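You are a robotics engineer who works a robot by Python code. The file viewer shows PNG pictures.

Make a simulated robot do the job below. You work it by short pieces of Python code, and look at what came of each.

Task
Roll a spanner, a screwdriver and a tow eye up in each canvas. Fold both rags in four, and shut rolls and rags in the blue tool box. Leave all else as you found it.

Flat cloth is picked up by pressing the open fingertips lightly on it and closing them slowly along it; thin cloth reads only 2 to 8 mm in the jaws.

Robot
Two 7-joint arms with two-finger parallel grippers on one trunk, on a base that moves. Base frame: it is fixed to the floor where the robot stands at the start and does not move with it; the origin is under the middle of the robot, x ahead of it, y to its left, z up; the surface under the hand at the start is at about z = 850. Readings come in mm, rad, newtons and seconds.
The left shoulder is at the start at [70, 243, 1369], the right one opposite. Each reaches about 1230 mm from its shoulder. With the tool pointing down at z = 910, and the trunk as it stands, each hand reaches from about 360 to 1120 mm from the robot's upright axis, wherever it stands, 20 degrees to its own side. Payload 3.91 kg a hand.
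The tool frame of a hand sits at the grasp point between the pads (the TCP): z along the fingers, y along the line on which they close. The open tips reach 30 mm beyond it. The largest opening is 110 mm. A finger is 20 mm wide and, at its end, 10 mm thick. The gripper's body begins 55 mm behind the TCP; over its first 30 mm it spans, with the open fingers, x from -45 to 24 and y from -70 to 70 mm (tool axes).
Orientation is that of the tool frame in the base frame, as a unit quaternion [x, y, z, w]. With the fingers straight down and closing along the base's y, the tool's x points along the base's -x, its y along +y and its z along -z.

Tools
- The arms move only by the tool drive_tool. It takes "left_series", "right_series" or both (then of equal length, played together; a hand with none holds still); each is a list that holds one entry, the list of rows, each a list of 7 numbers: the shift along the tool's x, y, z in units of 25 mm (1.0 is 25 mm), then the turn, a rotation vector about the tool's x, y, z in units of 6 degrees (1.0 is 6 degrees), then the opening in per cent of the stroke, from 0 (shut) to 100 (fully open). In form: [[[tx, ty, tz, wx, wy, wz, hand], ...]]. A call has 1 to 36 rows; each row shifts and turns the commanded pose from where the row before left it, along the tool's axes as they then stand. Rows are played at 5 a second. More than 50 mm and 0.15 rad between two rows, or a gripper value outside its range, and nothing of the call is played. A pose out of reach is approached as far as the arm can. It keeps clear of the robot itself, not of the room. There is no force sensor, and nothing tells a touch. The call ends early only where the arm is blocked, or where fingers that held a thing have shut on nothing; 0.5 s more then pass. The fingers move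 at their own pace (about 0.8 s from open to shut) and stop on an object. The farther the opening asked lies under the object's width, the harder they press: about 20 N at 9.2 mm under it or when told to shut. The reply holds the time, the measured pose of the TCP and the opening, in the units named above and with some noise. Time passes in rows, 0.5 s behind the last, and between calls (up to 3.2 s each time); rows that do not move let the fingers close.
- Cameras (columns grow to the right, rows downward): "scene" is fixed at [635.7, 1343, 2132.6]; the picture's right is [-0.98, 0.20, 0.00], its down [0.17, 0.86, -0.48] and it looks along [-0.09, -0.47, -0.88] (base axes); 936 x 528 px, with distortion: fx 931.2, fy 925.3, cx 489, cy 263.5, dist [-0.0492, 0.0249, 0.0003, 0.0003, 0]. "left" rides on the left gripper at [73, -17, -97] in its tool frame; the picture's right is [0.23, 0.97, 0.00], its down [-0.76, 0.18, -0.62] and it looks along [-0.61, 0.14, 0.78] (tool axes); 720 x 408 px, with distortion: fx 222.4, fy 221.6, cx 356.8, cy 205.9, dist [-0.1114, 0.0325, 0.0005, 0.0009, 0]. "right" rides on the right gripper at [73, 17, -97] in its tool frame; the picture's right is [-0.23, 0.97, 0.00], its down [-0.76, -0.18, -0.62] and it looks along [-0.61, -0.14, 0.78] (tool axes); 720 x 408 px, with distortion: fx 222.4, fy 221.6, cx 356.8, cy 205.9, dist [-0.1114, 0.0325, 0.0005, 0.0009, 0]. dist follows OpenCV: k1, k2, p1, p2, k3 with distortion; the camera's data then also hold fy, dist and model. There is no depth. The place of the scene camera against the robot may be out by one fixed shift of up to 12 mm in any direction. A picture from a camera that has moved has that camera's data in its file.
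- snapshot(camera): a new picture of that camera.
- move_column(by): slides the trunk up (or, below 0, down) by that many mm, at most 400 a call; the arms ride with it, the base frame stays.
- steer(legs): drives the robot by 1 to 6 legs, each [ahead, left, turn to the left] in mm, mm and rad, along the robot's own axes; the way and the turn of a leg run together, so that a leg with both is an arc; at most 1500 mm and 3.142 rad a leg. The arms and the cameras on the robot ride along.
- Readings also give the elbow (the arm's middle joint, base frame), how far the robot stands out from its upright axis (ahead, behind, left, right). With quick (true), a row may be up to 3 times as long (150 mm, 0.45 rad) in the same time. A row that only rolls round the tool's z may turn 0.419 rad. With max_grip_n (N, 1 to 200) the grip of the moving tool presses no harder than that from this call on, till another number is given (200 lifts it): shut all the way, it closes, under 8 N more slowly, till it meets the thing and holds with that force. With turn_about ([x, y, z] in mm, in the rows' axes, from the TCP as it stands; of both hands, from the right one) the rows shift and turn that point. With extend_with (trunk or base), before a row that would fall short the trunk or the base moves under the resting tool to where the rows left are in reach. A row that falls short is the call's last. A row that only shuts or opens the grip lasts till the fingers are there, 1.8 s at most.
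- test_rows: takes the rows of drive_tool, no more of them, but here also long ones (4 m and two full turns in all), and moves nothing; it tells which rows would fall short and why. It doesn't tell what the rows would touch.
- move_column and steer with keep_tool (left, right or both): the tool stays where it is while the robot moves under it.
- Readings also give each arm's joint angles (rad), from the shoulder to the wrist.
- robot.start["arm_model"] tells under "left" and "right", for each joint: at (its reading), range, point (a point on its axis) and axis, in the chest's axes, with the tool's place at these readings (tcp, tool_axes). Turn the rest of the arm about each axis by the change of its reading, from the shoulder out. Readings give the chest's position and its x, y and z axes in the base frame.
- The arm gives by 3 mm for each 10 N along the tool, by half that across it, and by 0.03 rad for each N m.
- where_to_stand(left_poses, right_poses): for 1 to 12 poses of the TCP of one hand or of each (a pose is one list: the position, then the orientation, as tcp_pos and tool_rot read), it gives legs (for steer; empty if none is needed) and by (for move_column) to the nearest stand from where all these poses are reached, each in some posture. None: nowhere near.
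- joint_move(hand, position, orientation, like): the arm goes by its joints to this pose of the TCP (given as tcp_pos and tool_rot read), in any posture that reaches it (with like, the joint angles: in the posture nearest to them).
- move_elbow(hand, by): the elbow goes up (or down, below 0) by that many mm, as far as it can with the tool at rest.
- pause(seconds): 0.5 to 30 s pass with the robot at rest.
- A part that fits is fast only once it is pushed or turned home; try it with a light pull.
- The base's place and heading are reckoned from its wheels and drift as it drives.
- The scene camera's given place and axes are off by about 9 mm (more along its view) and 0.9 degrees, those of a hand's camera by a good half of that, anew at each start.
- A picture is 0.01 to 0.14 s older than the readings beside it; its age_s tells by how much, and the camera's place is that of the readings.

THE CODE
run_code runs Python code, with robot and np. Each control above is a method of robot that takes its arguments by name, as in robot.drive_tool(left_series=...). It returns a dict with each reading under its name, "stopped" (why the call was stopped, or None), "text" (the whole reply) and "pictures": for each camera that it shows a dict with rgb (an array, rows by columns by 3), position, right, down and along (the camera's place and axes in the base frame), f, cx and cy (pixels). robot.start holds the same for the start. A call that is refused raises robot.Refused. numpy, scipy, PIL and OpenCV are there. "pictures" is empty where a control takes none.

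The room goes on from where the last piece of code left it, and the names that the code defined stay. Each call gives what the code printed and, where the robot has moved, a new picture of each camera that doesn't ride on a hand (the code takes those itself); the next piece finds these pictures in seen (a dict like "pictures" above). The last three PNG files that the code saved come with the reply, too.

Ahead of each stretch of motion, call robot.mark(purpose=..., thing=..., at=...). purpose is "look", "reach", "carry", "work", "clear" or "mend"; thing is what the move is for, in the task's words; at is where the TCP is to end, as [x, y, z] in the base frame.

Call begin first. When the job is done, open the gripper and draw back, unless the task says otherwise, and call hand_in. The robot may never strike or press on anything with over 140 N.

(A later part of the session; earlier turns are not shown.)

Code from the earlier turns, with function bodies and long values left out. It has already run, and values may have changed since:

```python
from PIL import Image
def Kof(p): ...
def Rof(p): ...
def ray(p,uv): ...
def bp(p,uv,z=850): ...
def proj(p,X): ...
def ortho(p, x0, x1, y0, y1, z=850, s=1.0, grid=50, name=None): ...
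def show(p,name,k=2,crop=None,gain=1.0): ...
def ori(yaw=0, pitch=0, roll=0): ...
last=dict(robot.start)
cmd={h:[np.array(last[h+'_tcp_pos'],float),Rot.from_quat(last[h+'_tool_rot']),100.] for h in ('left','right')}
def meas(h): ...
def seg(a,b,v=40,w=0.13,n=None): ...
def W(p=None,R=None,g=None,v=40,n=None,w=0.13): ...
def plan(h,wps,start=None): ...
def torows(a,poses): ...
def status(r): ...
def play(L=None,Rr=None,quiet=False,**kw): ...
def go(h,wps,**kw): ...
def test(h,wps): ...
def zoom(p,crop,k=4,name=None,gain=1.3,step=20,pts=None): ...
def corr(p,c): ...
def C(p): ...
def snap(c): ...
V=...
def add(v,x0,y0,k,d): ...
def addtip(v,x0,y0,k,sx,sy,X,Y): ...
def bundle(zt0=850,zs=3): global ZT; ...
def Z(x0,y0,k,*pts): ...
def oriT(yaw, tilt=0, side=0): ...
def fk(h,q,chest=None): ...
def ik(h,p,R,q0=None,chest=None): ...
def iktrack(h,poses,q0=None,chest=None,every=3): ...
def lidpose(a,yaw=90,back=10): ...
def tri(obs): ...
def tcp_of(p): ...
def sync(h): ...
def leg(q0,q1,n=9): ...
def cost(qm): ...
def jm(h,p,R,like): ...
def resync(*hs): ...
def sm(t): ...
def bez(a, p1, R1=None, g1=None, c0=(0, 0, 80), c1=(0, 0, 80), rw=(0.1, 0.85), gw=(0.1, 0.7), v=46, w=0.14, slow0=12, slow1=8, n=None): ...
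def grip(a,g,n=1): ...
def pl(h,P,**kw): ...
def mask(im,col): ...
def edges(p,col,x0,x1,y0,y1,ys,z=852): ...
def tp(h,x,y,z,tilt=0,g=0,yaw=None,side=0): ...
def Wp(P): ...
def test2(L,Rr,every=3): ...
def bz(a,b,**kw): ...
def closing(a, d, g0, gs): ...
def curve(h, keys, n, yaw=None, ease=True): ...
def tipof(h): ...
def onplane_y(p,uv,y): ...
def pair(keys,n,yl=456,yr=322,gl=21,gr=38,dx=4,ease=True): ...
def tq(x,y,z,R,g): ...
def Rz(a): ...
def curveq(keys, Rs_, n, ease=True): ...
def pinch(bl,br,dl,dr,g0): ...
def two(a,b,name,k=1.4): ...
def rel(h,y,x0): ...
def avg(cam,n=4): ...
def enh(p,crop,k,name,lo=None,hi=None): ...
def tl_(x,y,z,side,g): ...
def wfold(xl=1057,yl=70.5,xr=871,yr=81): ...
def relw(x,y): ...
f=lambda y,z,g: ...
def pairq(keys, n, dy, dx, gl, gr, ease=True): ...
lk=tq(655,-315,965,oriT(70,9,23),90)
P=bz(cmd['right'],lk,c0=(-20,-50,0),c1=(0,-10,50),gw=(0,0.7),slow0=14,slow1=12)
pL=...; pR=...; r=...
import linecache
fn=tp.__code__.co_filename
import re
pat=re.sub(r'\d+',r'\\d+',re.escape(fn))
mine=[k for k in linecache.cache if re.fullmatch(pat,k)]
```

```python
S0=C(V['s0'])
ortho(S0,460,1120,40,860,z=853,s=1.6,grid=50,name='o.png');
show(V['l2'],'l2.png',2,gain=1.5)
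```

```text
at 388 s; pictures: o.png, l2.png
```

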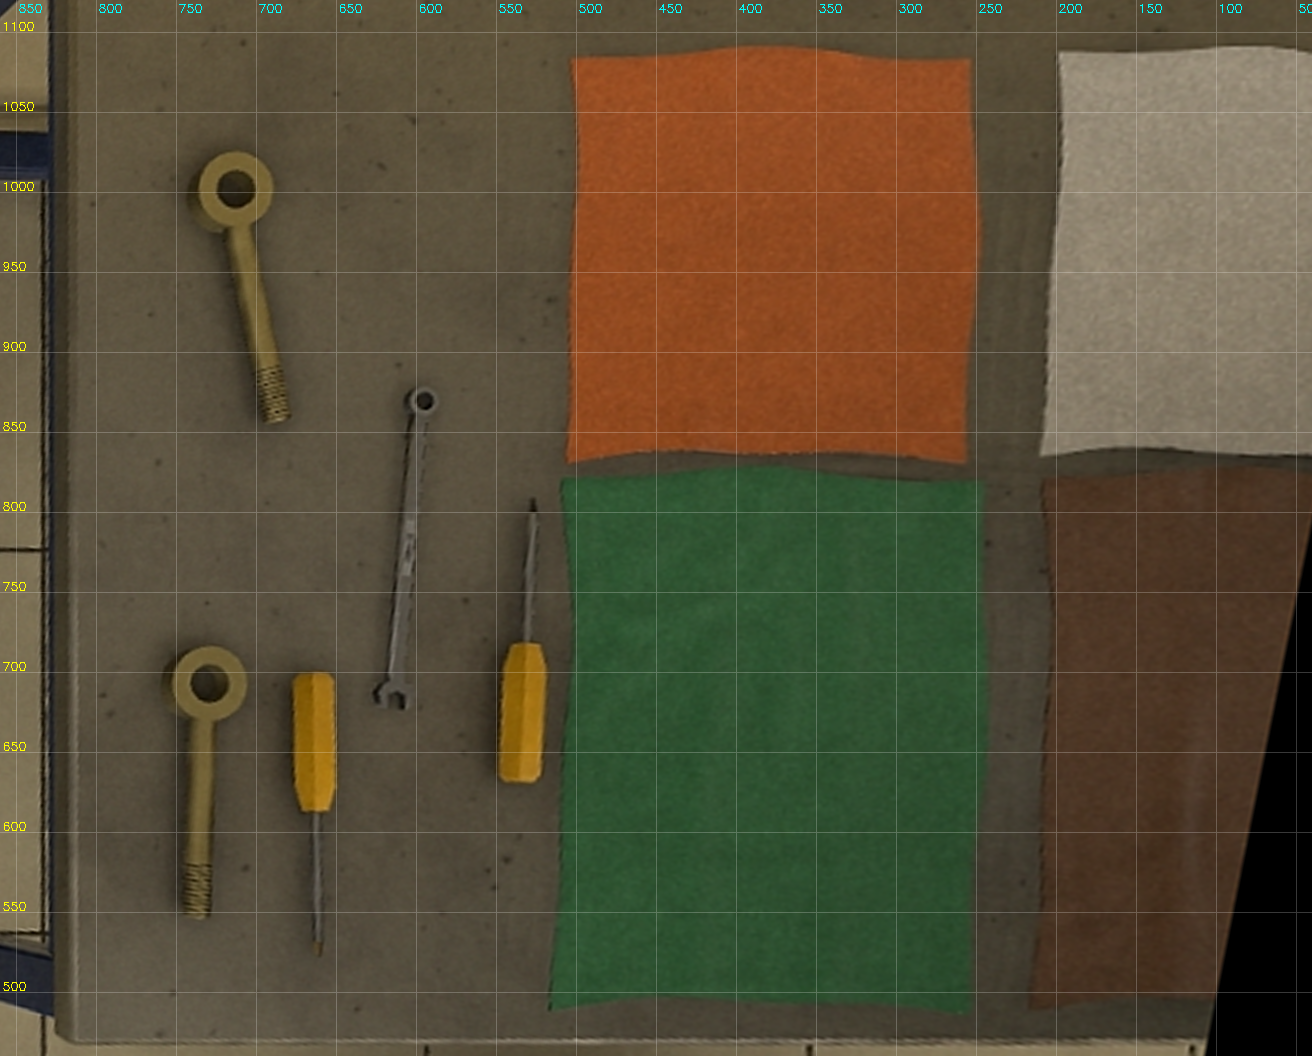

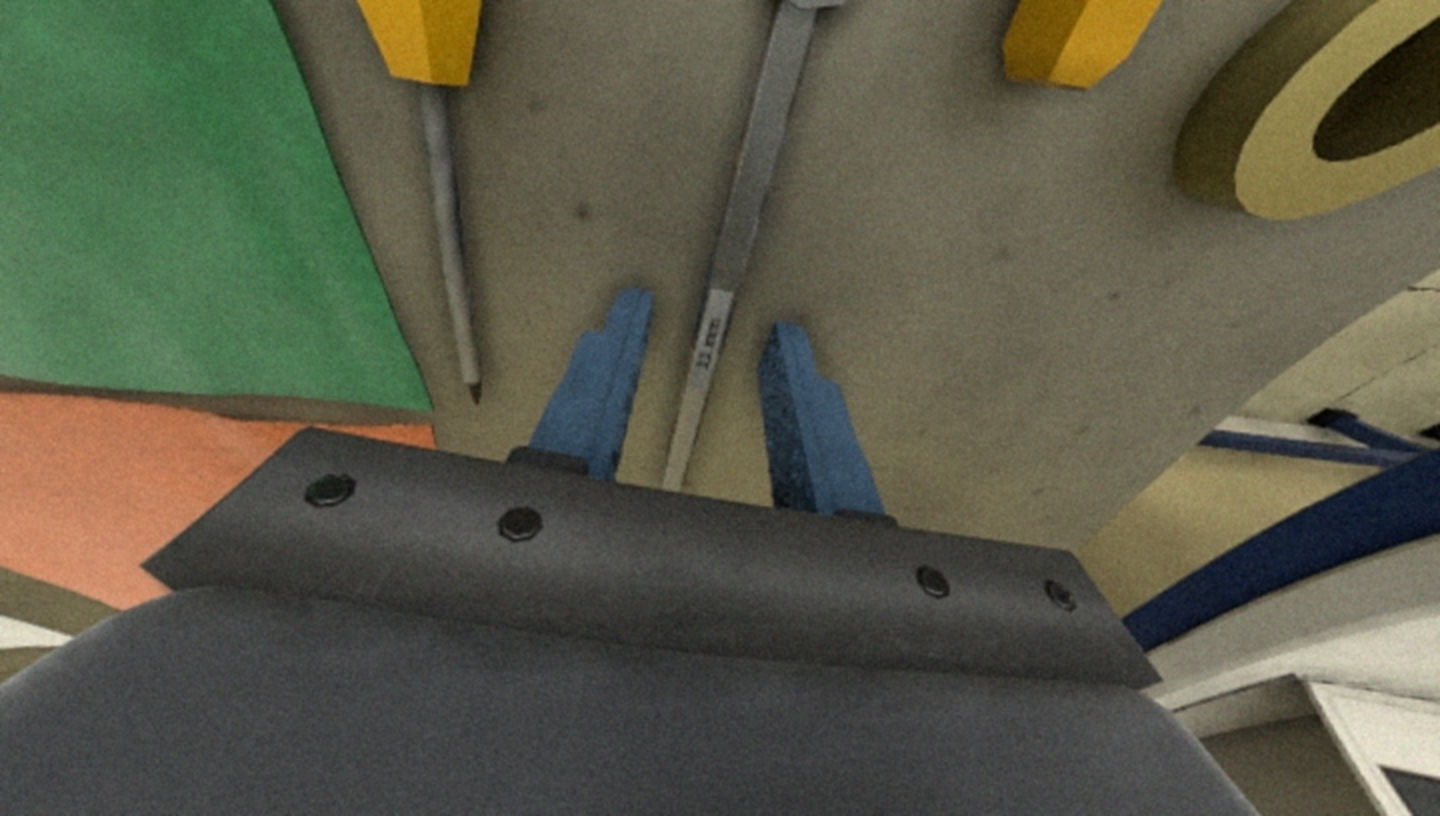

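```python
lk=tq(648,-440,1010,oriT(84,3,20),60)
B=bz(cmd['right'],lk,c0=(0,-20,20),c1=(0,30,-5),slow0=18,slow1=14)
t0=tipof('left')
A=[cmd['left']]*2+curve('left',[(t0[0],t0[1],t0[2],25.3,17),(712,-134,1060,24,17),(684,-176,1044,22,17),(660,-215,1024,20,17)],13)
A=[[a[0],a[1],0] for a in A]
if test2(A,B,2):
    robot.mark(purpose='mend',thing='spanner and tow eye (slid out of the brown roll): lay them down',at=[float(v) for v in A[-1][0]])
    r=play(A,B,max_grip_n=20)
    pR=avg('right',8); pL=avg('left',8)
    two(pL,pR,'h.png',1.7)
```

```text
every row is in reach
t=391.3 stopped=None
 left: [ 649.1 -215.6 1052.7] err [-0.6 -0.6  0.5] 0.3deg w=25.9 q=[1.201, -0.236, -1.545, 1.651, 0.864, -1.789, 0.225] el=[682.0, 280.0, 1182.0]
 right: [ 645.3 -451.1 1038.1] err [-1.2 -0.8 -0.1] 0.4deg w=59.6 q=[1.745, 1.74, -2.0, 1.948, 1.791, -1.222, -1.346] el=[147.0, -582.0, 1343.0]
at 393 s; pictures: scene, h.png
```

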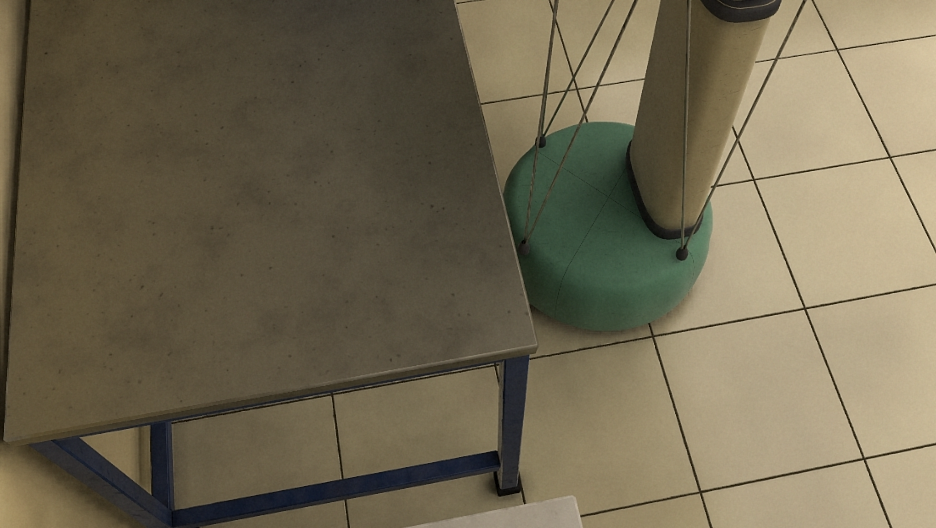

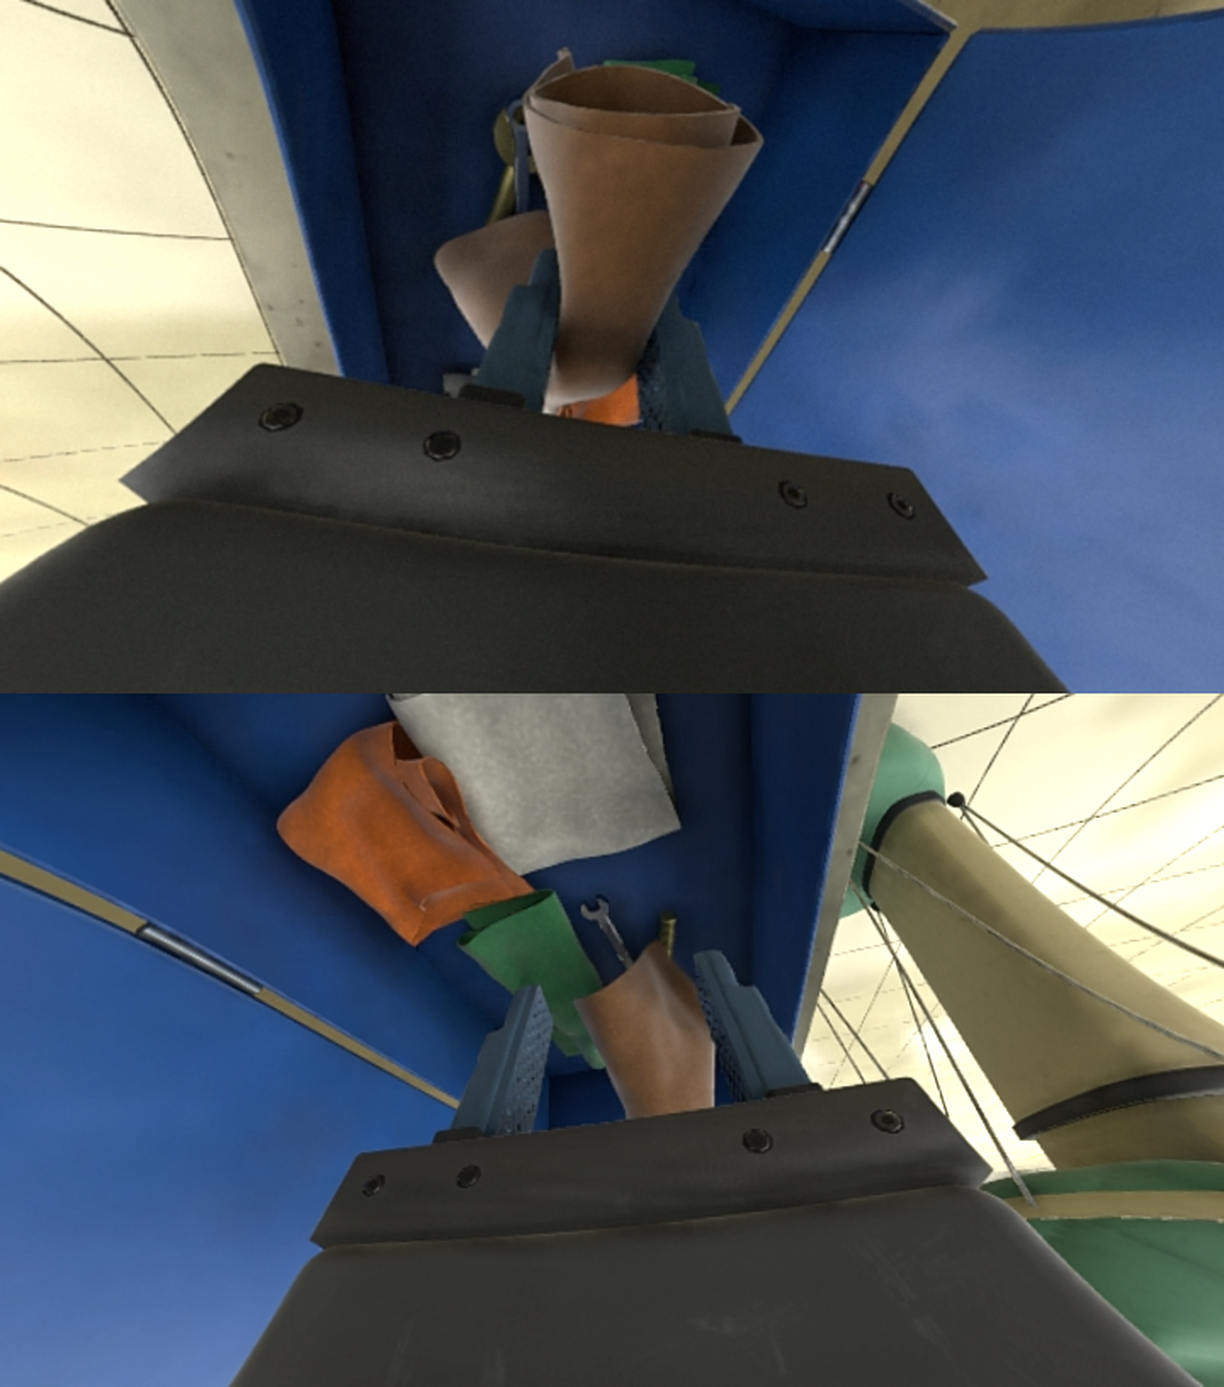

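```python
t0=tipof('left')
K=[(t0[0],t0[1],t0[2],0),(680,-190,1100,0),(712,-60,1135,0),(725,140,1120,0),(690,330,1050,0),(625,430,965,0)]
Rs_=[cmd['left'][1],oriT(-90,16,-8),oriT(-90,12,-20),oriT(-90,6,-28),oriT(-90,0,-30),oriT(-90,-6,-30)]
A=curveq(K,Rs_,25)
print(np.round([np.linalg.norm(a[0]-b[0]) for a,b in zip([cmd['left']]+A,A)]))
if test2(A,[cmd['right']],2):
    robot.mark(purpose='mend',thing='brown canvas: back to the bench',at=[670,465,885])
    r=pl('left',A)
    pS=avg('scene'); pR=avg('right',8); pL=avg('left',8)
    two(pL,pR,'h.png',1.6)
    zoom(pS,(290,60,470,230),5,'zs.png',1.7)
    pRbox=pR
    o=ortho(pR,540,850,-420,-80,z=860,s=3,grid=20)
    Image.fromarray(np.clip(o*2.0,0,255).astype(np.uint8)).save('o.png')
```

```text
[18. 20. 21. 22. 25. 29. 34. 38. 40. 40. 40. 41. 41. 41. 41. 40. 39. 37. 34. 31. 29. 27. 24. 22. 19.]
every row is in reach
t=398.7 stopped=None
 left: [626.4 445.  989.8] err [-1.3  0.  -1. ] 0.1deg w=25.9 q=[0.599, 1.216, -0.981, 2.292, 1.517, -1.136, -0.654] el=[337.0, 939.0, 1202.0]
 right: [ 645.2 -450.7 1038.3] err [-1.3 -0.4  0.1] 0.3deg w=59.6 q=[1.742, 1.735, -2.009, 1.929, 1.803, -1.215, -1.365] el=[149.0, -582.0, 1344.0]
at 399 s; pictures: scene, h.png, zs.png, o.png
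```

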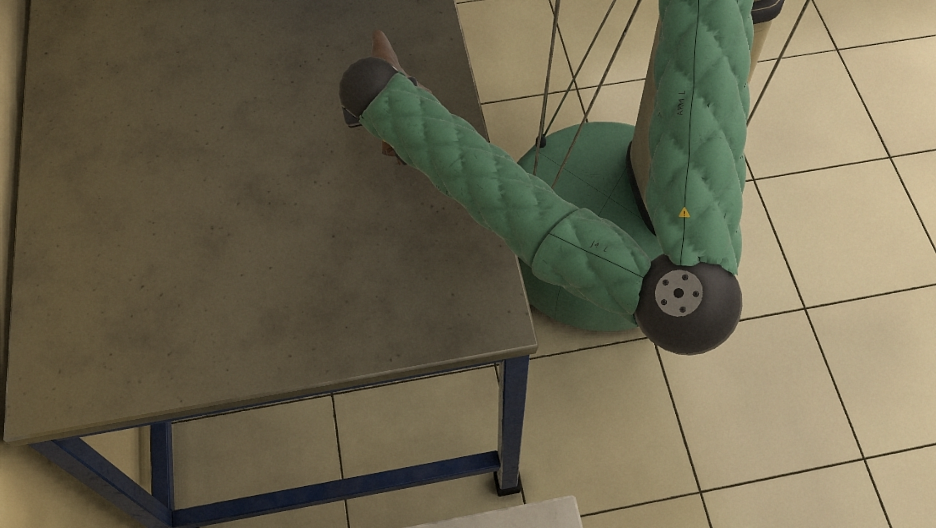

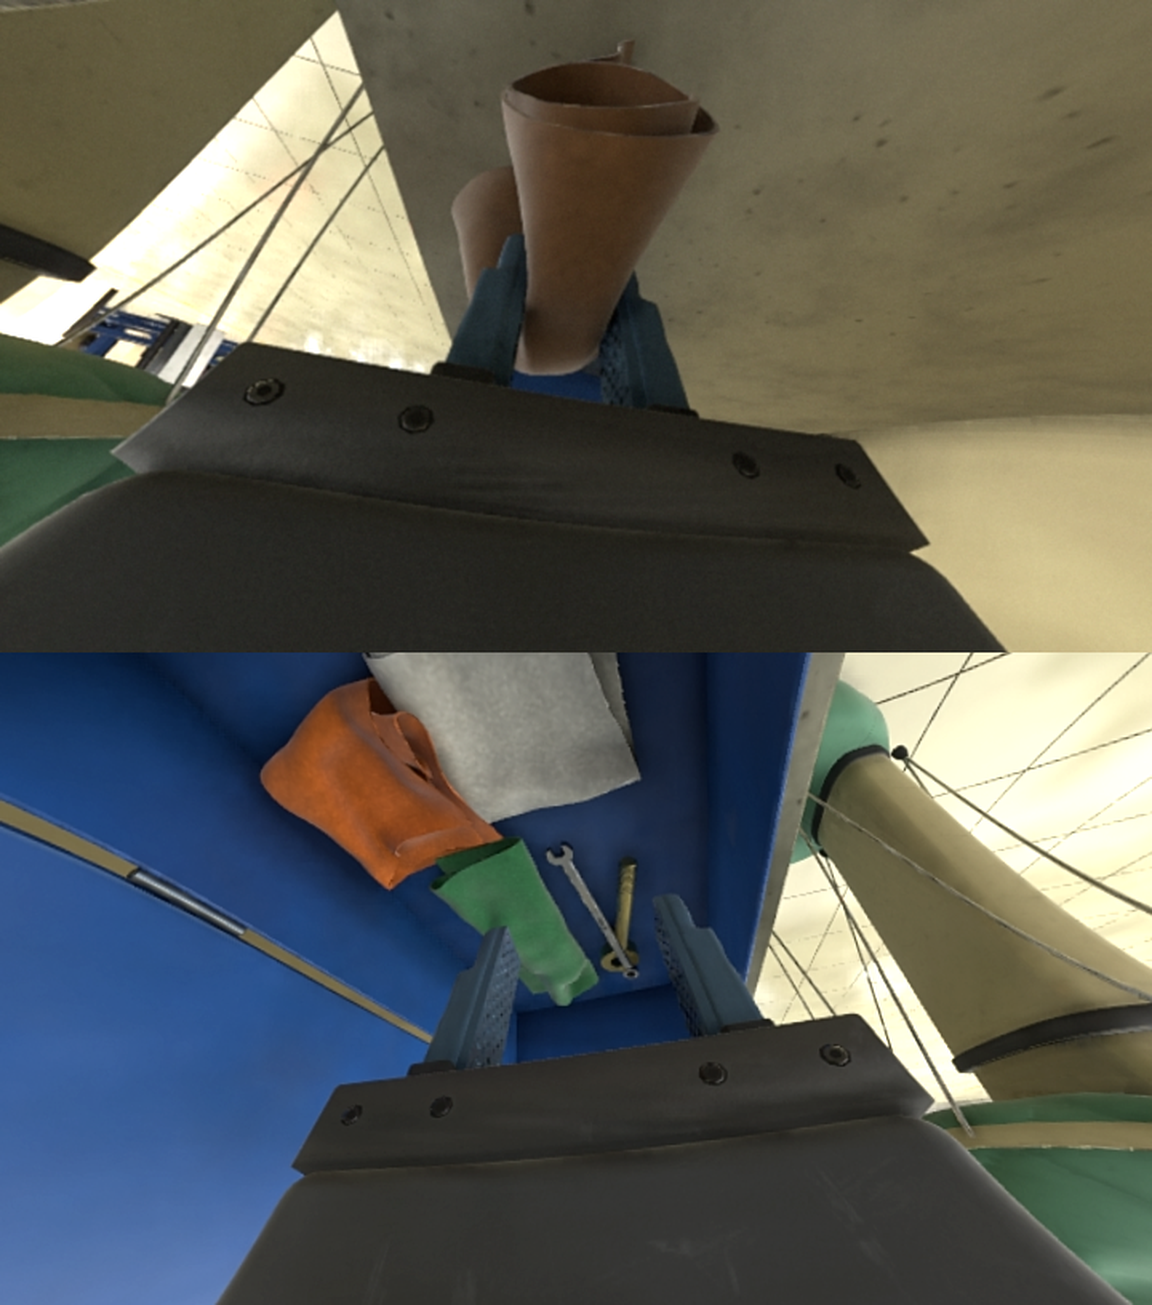

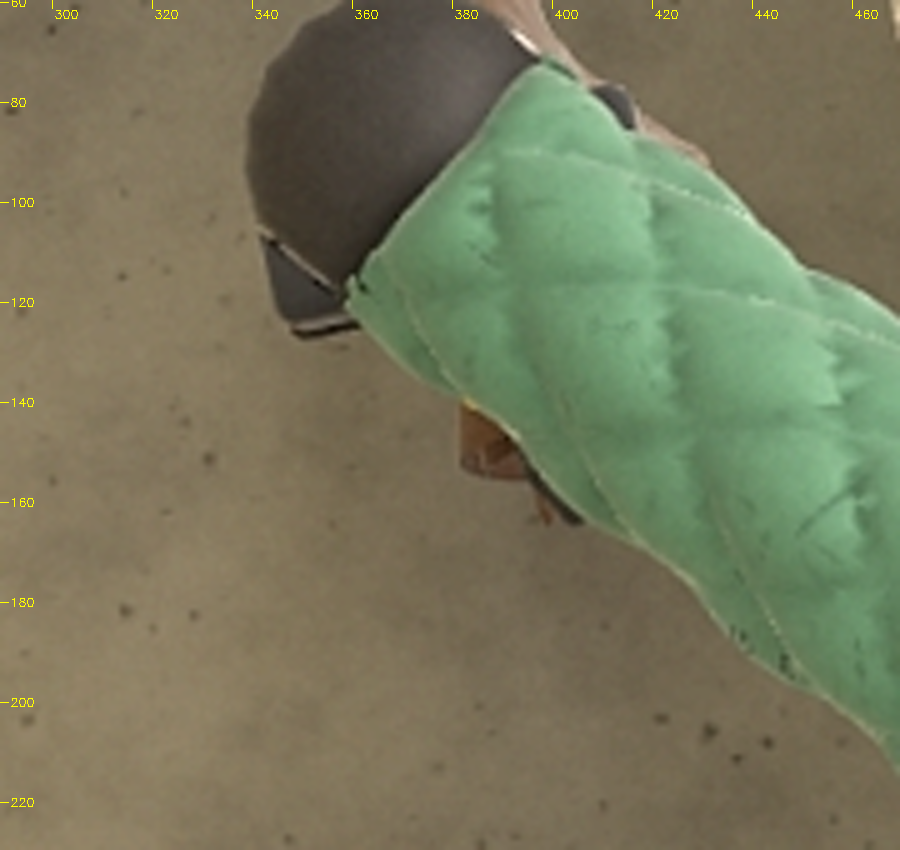

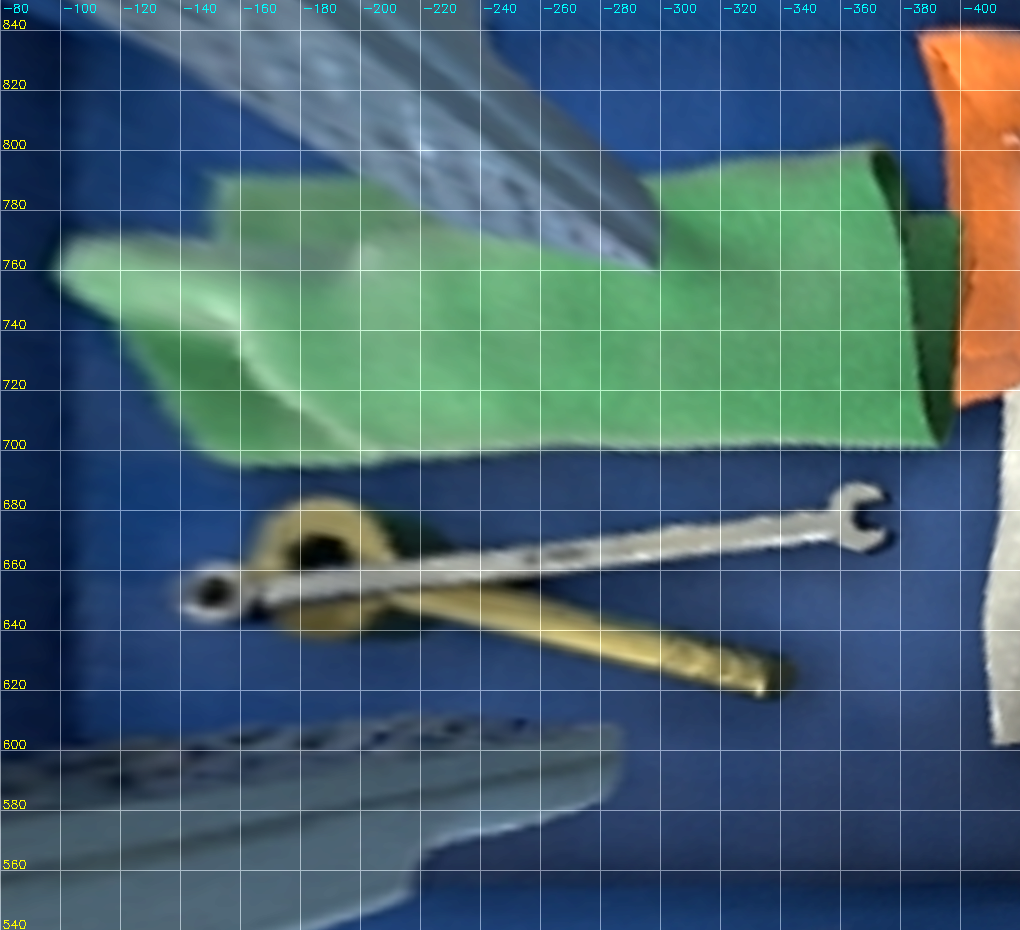

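```python
t0=tipof('left')
K=[(t0[0],t0[1],t0[2],0),(612,444,925,0),(632,450,893,0),(662,452,874,0),(682,452,863,0)]
Rs_=[cmd['left'][1],oriT(-90,-16,-28),oriT(-90,-22,-26),oriT(-90,-12,-24),oriT(-90,0,-22)]
A=curveq(K,Rs_,13)
if test2(A,[cmd['right']],2):
    r=pl('left',A)
    pS=avg('scene'); pL=avg('left',8)
    show(pL,'l.png',2,gain=1.7)
    zoom(pS,(290,60,470,230),5,'zs.png',1.7)
```

```text
every row is in reach
t=402.0 stopped=None
 left: [681.3 462.6 891.5] err [-0.7 -0.6  0.7] 0.1deg w=25.9 q=[0.586, 1.117, -1.066, 2.129, 1.267, -1.129, -0.702] el=[361.0, 914.0, 1157.0]
 right: [ 645.2 -451.  1038.2] err [-1.3 -0.7  0. ] 0.3deg w=59.6 q=[1.742, 1.737, -2.009, 1.929, 1.803, -1.215, -1.365] el=[149.0, -582.0, 1344.0]
at 402 s; pictures: scene, l.png, zs.png
```

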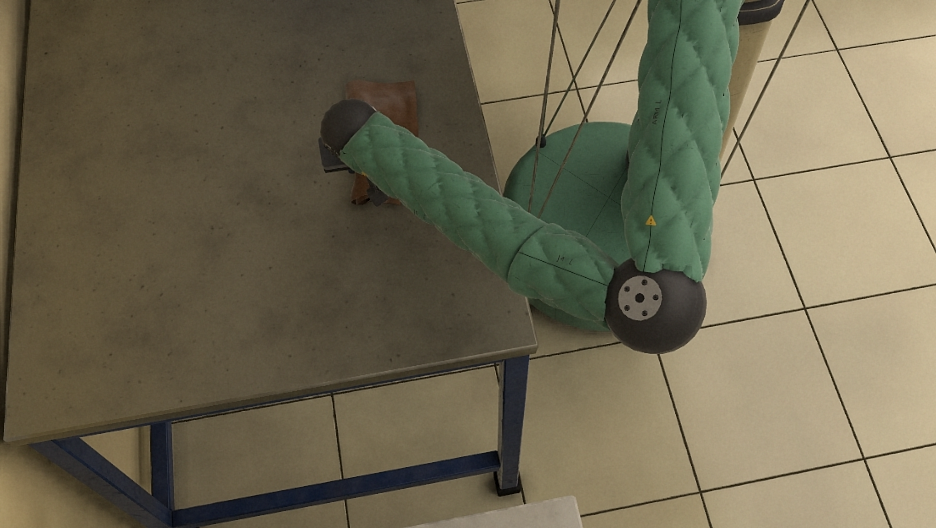

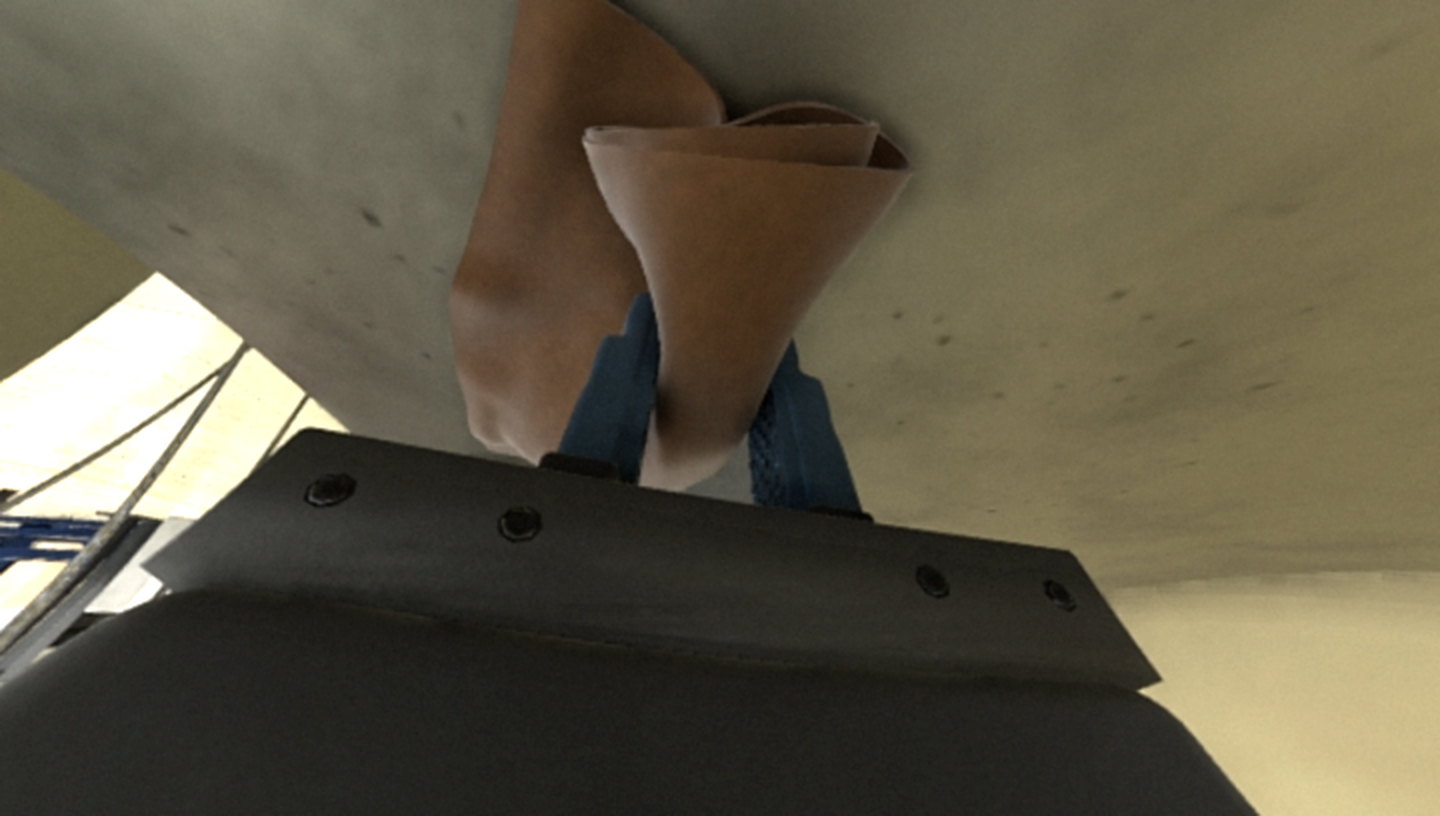

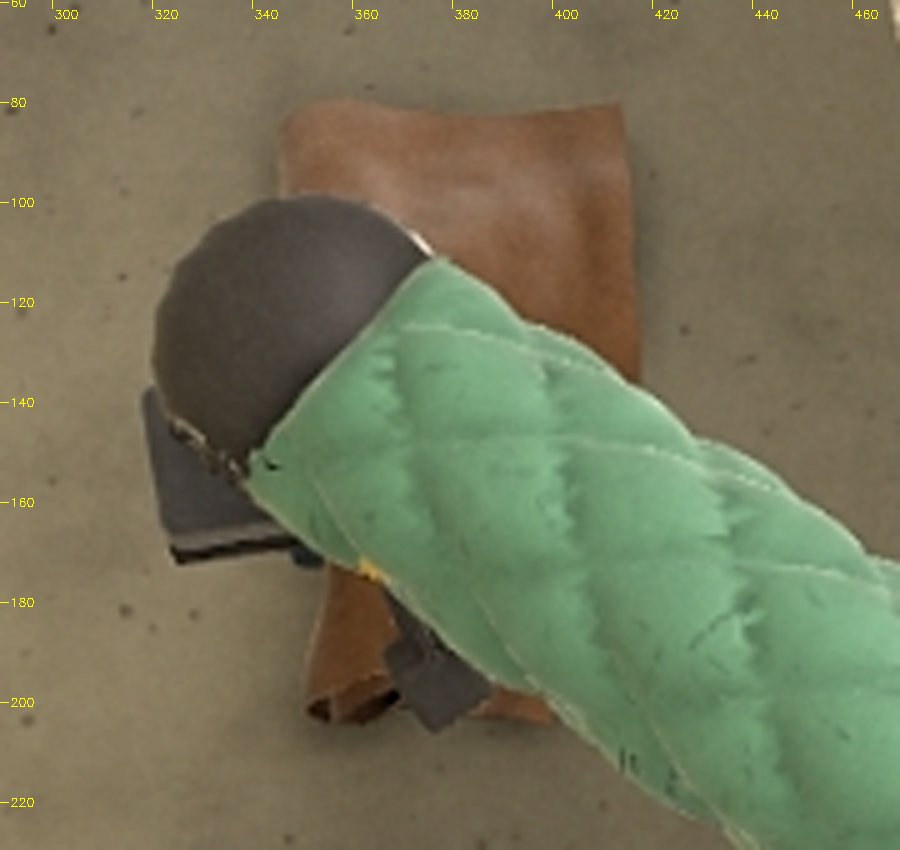

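```python
f=lambda z,g: tq(682,452,z,oriT(-90,0,-22),g)
A=[f(862,34),f(862,50),f(863,64)]
A+=bz(A[-1],tp('left',640,468,935,0,44),c0=(0,20,60),c1=(15,0,10),rw=(0.2,0.9),gw=(0.5,0.95),slow0=12,slow1=12)
t0=tipof('right')
K=[(t0[0],t0[1],t0[2],60),(680,-280,1030,56),(700,-60,1035,50),(668,170,1005,44),(622,300,935,44)]
B=curveq(K,[cmd['right'][1],oriT(86,0,12),oriT(90,0,3),oriT(90),oriT(90)],21)
print(max(np.linalg.norm(a[0]-b[0]) for a,b in zip([cmd['right']]+B,B)))
if test2(A,B,2):
    robot.mark(purpose='mend',thing='brown canvas: open it',at=[float(v) for v in A[-1][0]])
    r=play(A,B)
    pS=avg('scene'); pL=avg('left',8); pR=avg('right',8)
    two(pL,pR,'h.png',1.7)
    a=ortho(pL,540,760,220,560,z=853,s=2.2,grid=20)
    b=ortho(pR,540,760,220,560,z=853,s=2.2,grid=20)
    Image.fromarray(np.clip(np.vstack([a,b])*1.8,0,255).astype(np.uint8)).save('o.png')
```

```text
48.82819385170174
every row is in reach
t=407.2 stopped=None
 left: [639.4 467.6 964. ] err [-0.6 -0.4 -1. ] 0.4deg w=43.6 q=[0.735, 1.094, -1.134, 2.332, 1.086, -1.576, -0.417] el=[396.0, 907.0, 1173.0]
 right: [622.  299.5 966.1] err [ 0.  -0.5  1.1] 0.3deg w=44.5 q=[1.497, 0.297, -1.948, 2.124, 1.283, -1.271, 0.319] el=[725.0, -167.0, 1317.0]
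at 407 s; pictures: scene, h.png, o.png
```

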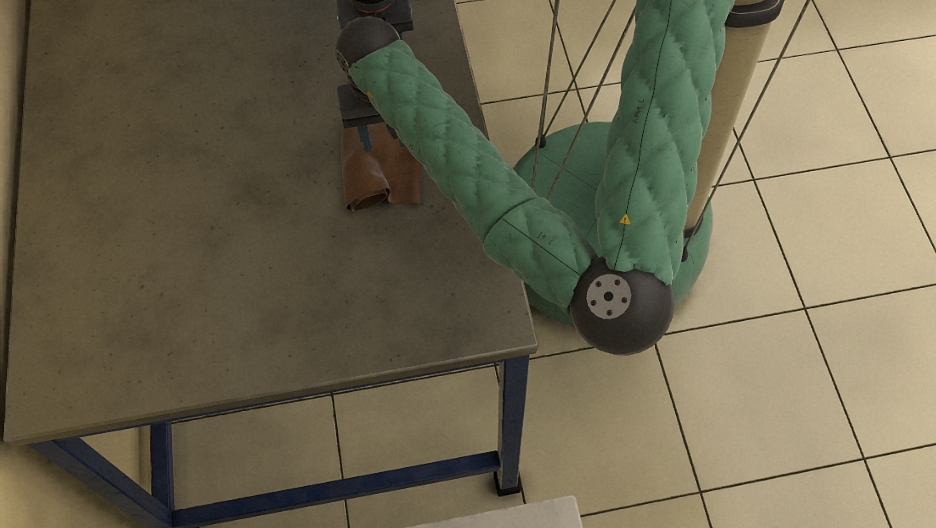

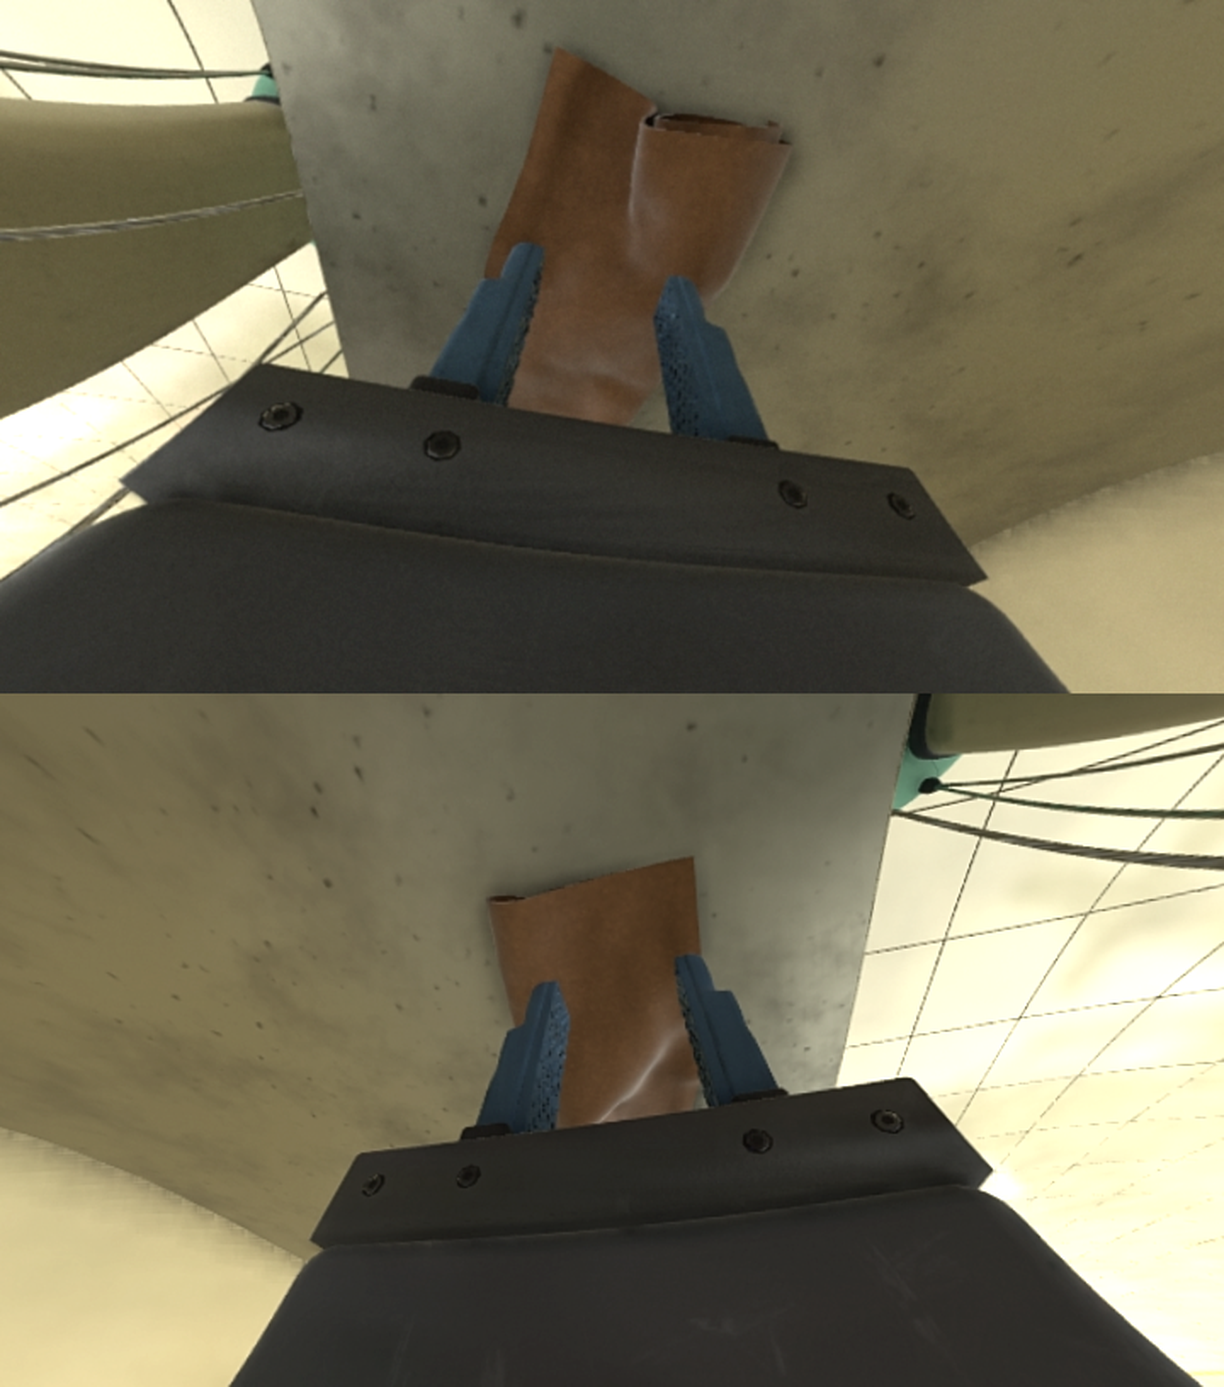

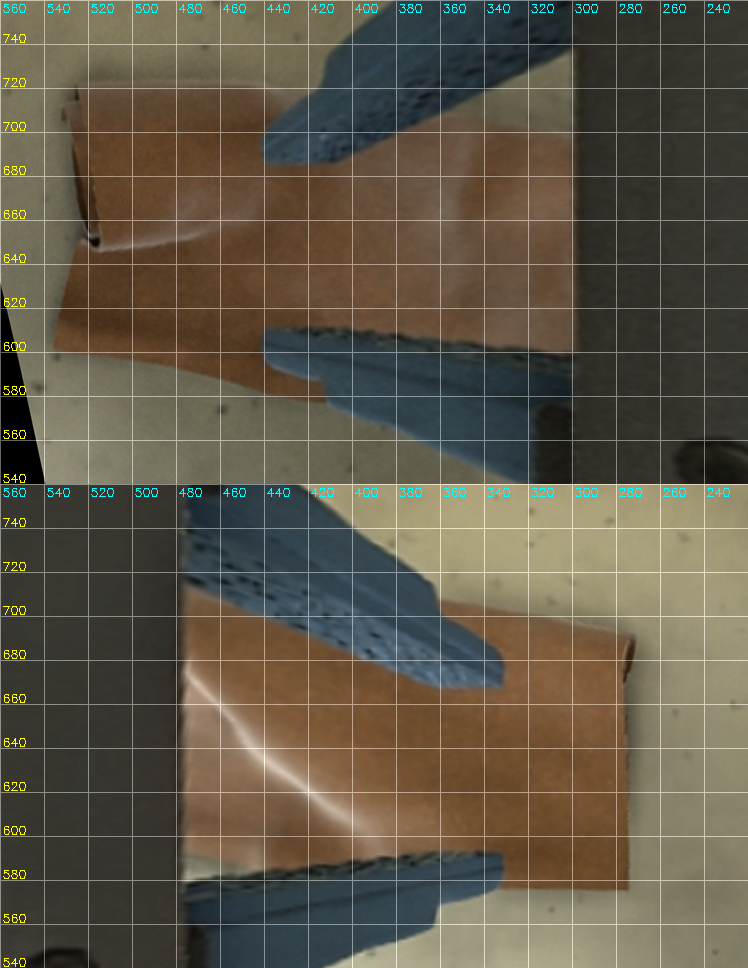

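```python
pS=avg('scene',12); pL=avg('left',12); pR=avg('right',12)
zoom(pR,(270,80,430,260),6,'zr.png',2.4)
zoom(pL,(270,15,480,255),5,'zl.png',2.8)
zoom(pS,(325,110,435,225),8,'zs.png',2.4)
```

```text
at 407 s; pictures: zr.png, zl.png, zs.png
```

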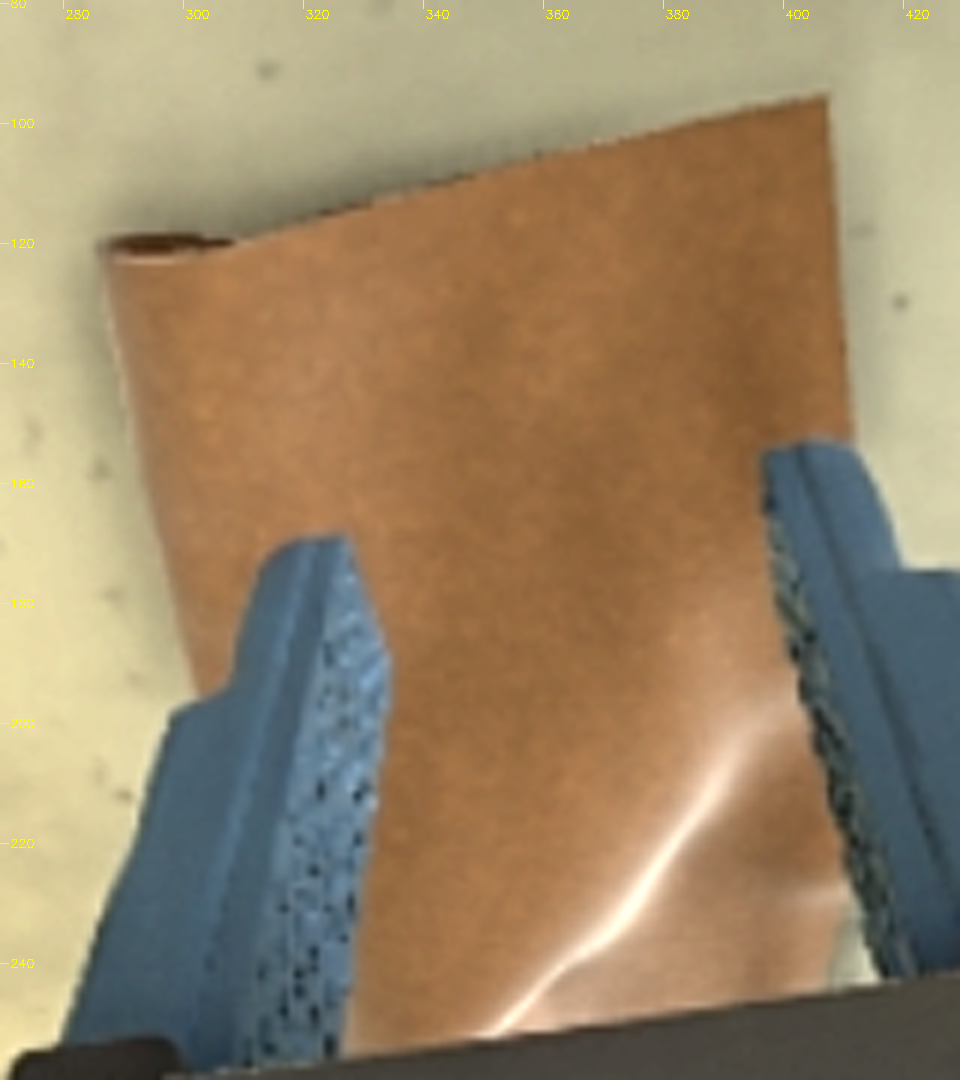

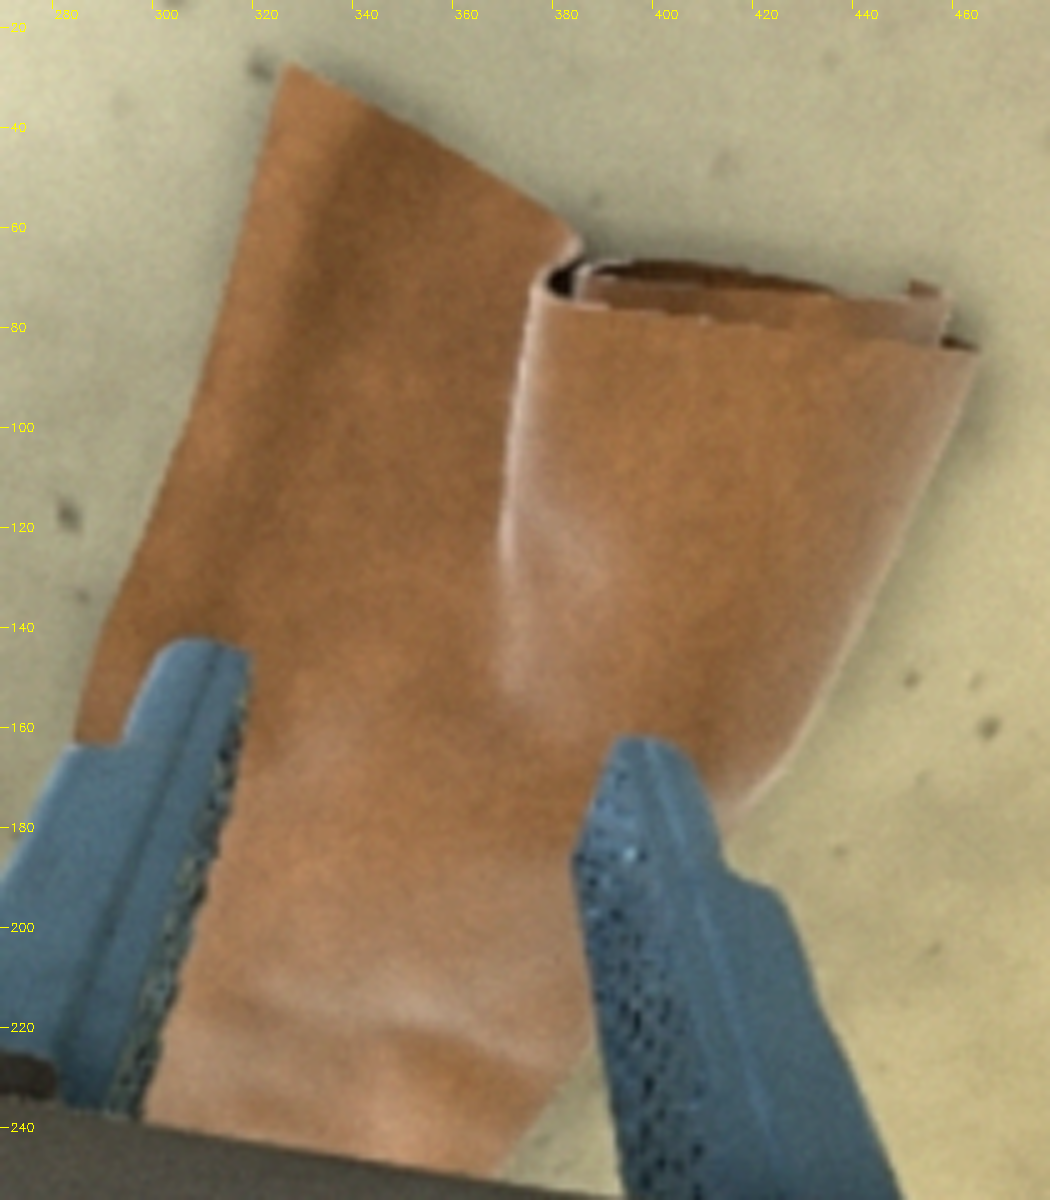

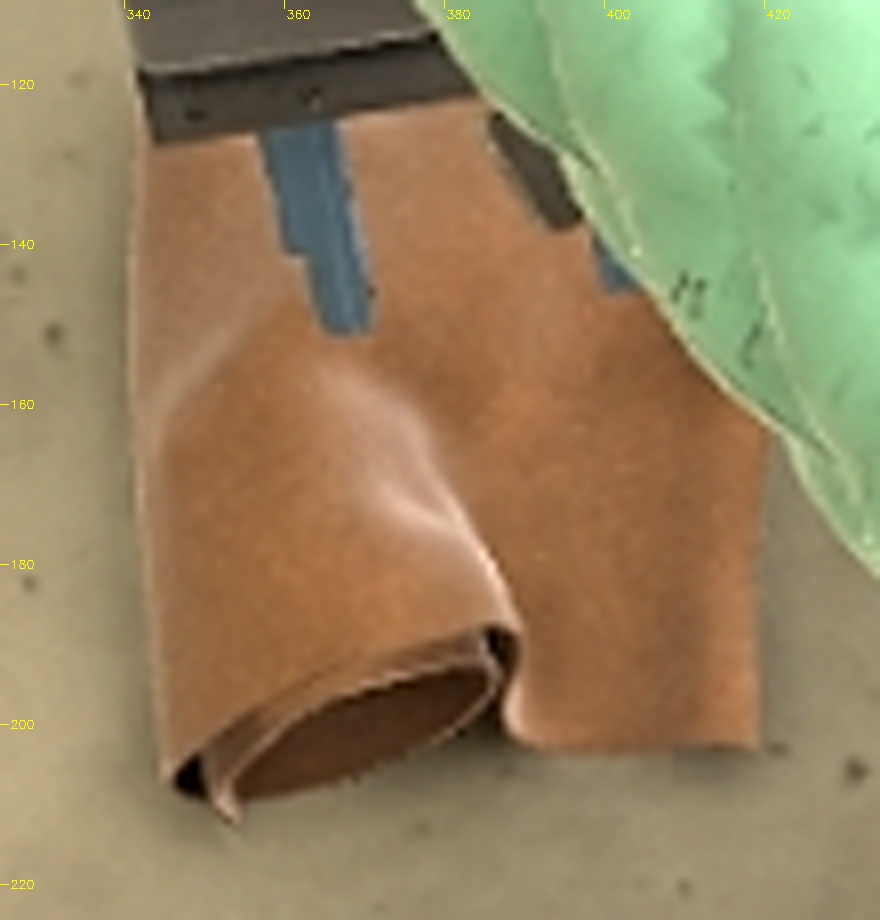

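```python
bl=tp('left',620,488,849.2,0,44); br=tp('right',603,297,849.4,0,44)
A=bz(cmd['left'],tp('left',620,488,857,0,44),c0=(-10,10,-15),c1=(0,0,35),n=6); B=bz(cmd['right'],tp('right',603,297,857,0,44),c0=(-10,0,-15),c1=(0,0,35),n=6)
gs=list(np.arange(39,2,-5))+[0,0]
A+=seg(A[-1],bl,n=2)+[bl]+closing(bl,[.9,0,0],44,gs); B+=seg(B[-1],br,n=2)+[br]+closing(br,[.9,0,0],44,gs)
robot.mark(purpose='mend',thing='brown canvas: pinch the outer edge',at=[float(v) for v in A[-1][0]])
r=play(A,B,max_grip_n=20)
if min(last['left_gripper_width'],last['right_gripper_width'])>1.5:
    xl,xr=tipof('left')[0],tipof('right')[0]
    A=curve('left',[(xl,488,849.2,0,0),(xl+3,487,875,-4,0),(xl+12,485,902,-10,0)],5); B=curve('right',[(xr,297,849.4,0,0),(xr+3,297,872,-4,0),(xr+12,296,896,-10,0)],5)
    r=play(A,B)
pS=avg('scene'); pL=avg('left',6); pR=avg('right',6)
two(pL,pR,'h.png',1.7)
zoom(pS,(315,70,455,225),6,'zs.png',2.0)
```

```text
t=411.4 stopped=None
 left: [638.4 487.3 881.6] err [-1.4 -0.7  2.4] 0.3deg w=5.6 q=[0.644, 1.096, -1.183, 2.234, 0.976, -1.456, -0.485] el=[376.0, 907.0, 1155.0]
 right: [622.2 296.8 883.9] err [-0.6 -0.2  4.5] 0.5deg w=0.0 q=[1.412, 0.276, -2.032, 2.044, 1.168, -1.203, 0.311] el=[721.0, -158.0, 1269.0]
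at 411 s; pictures: scene, h.png, zs.png
```

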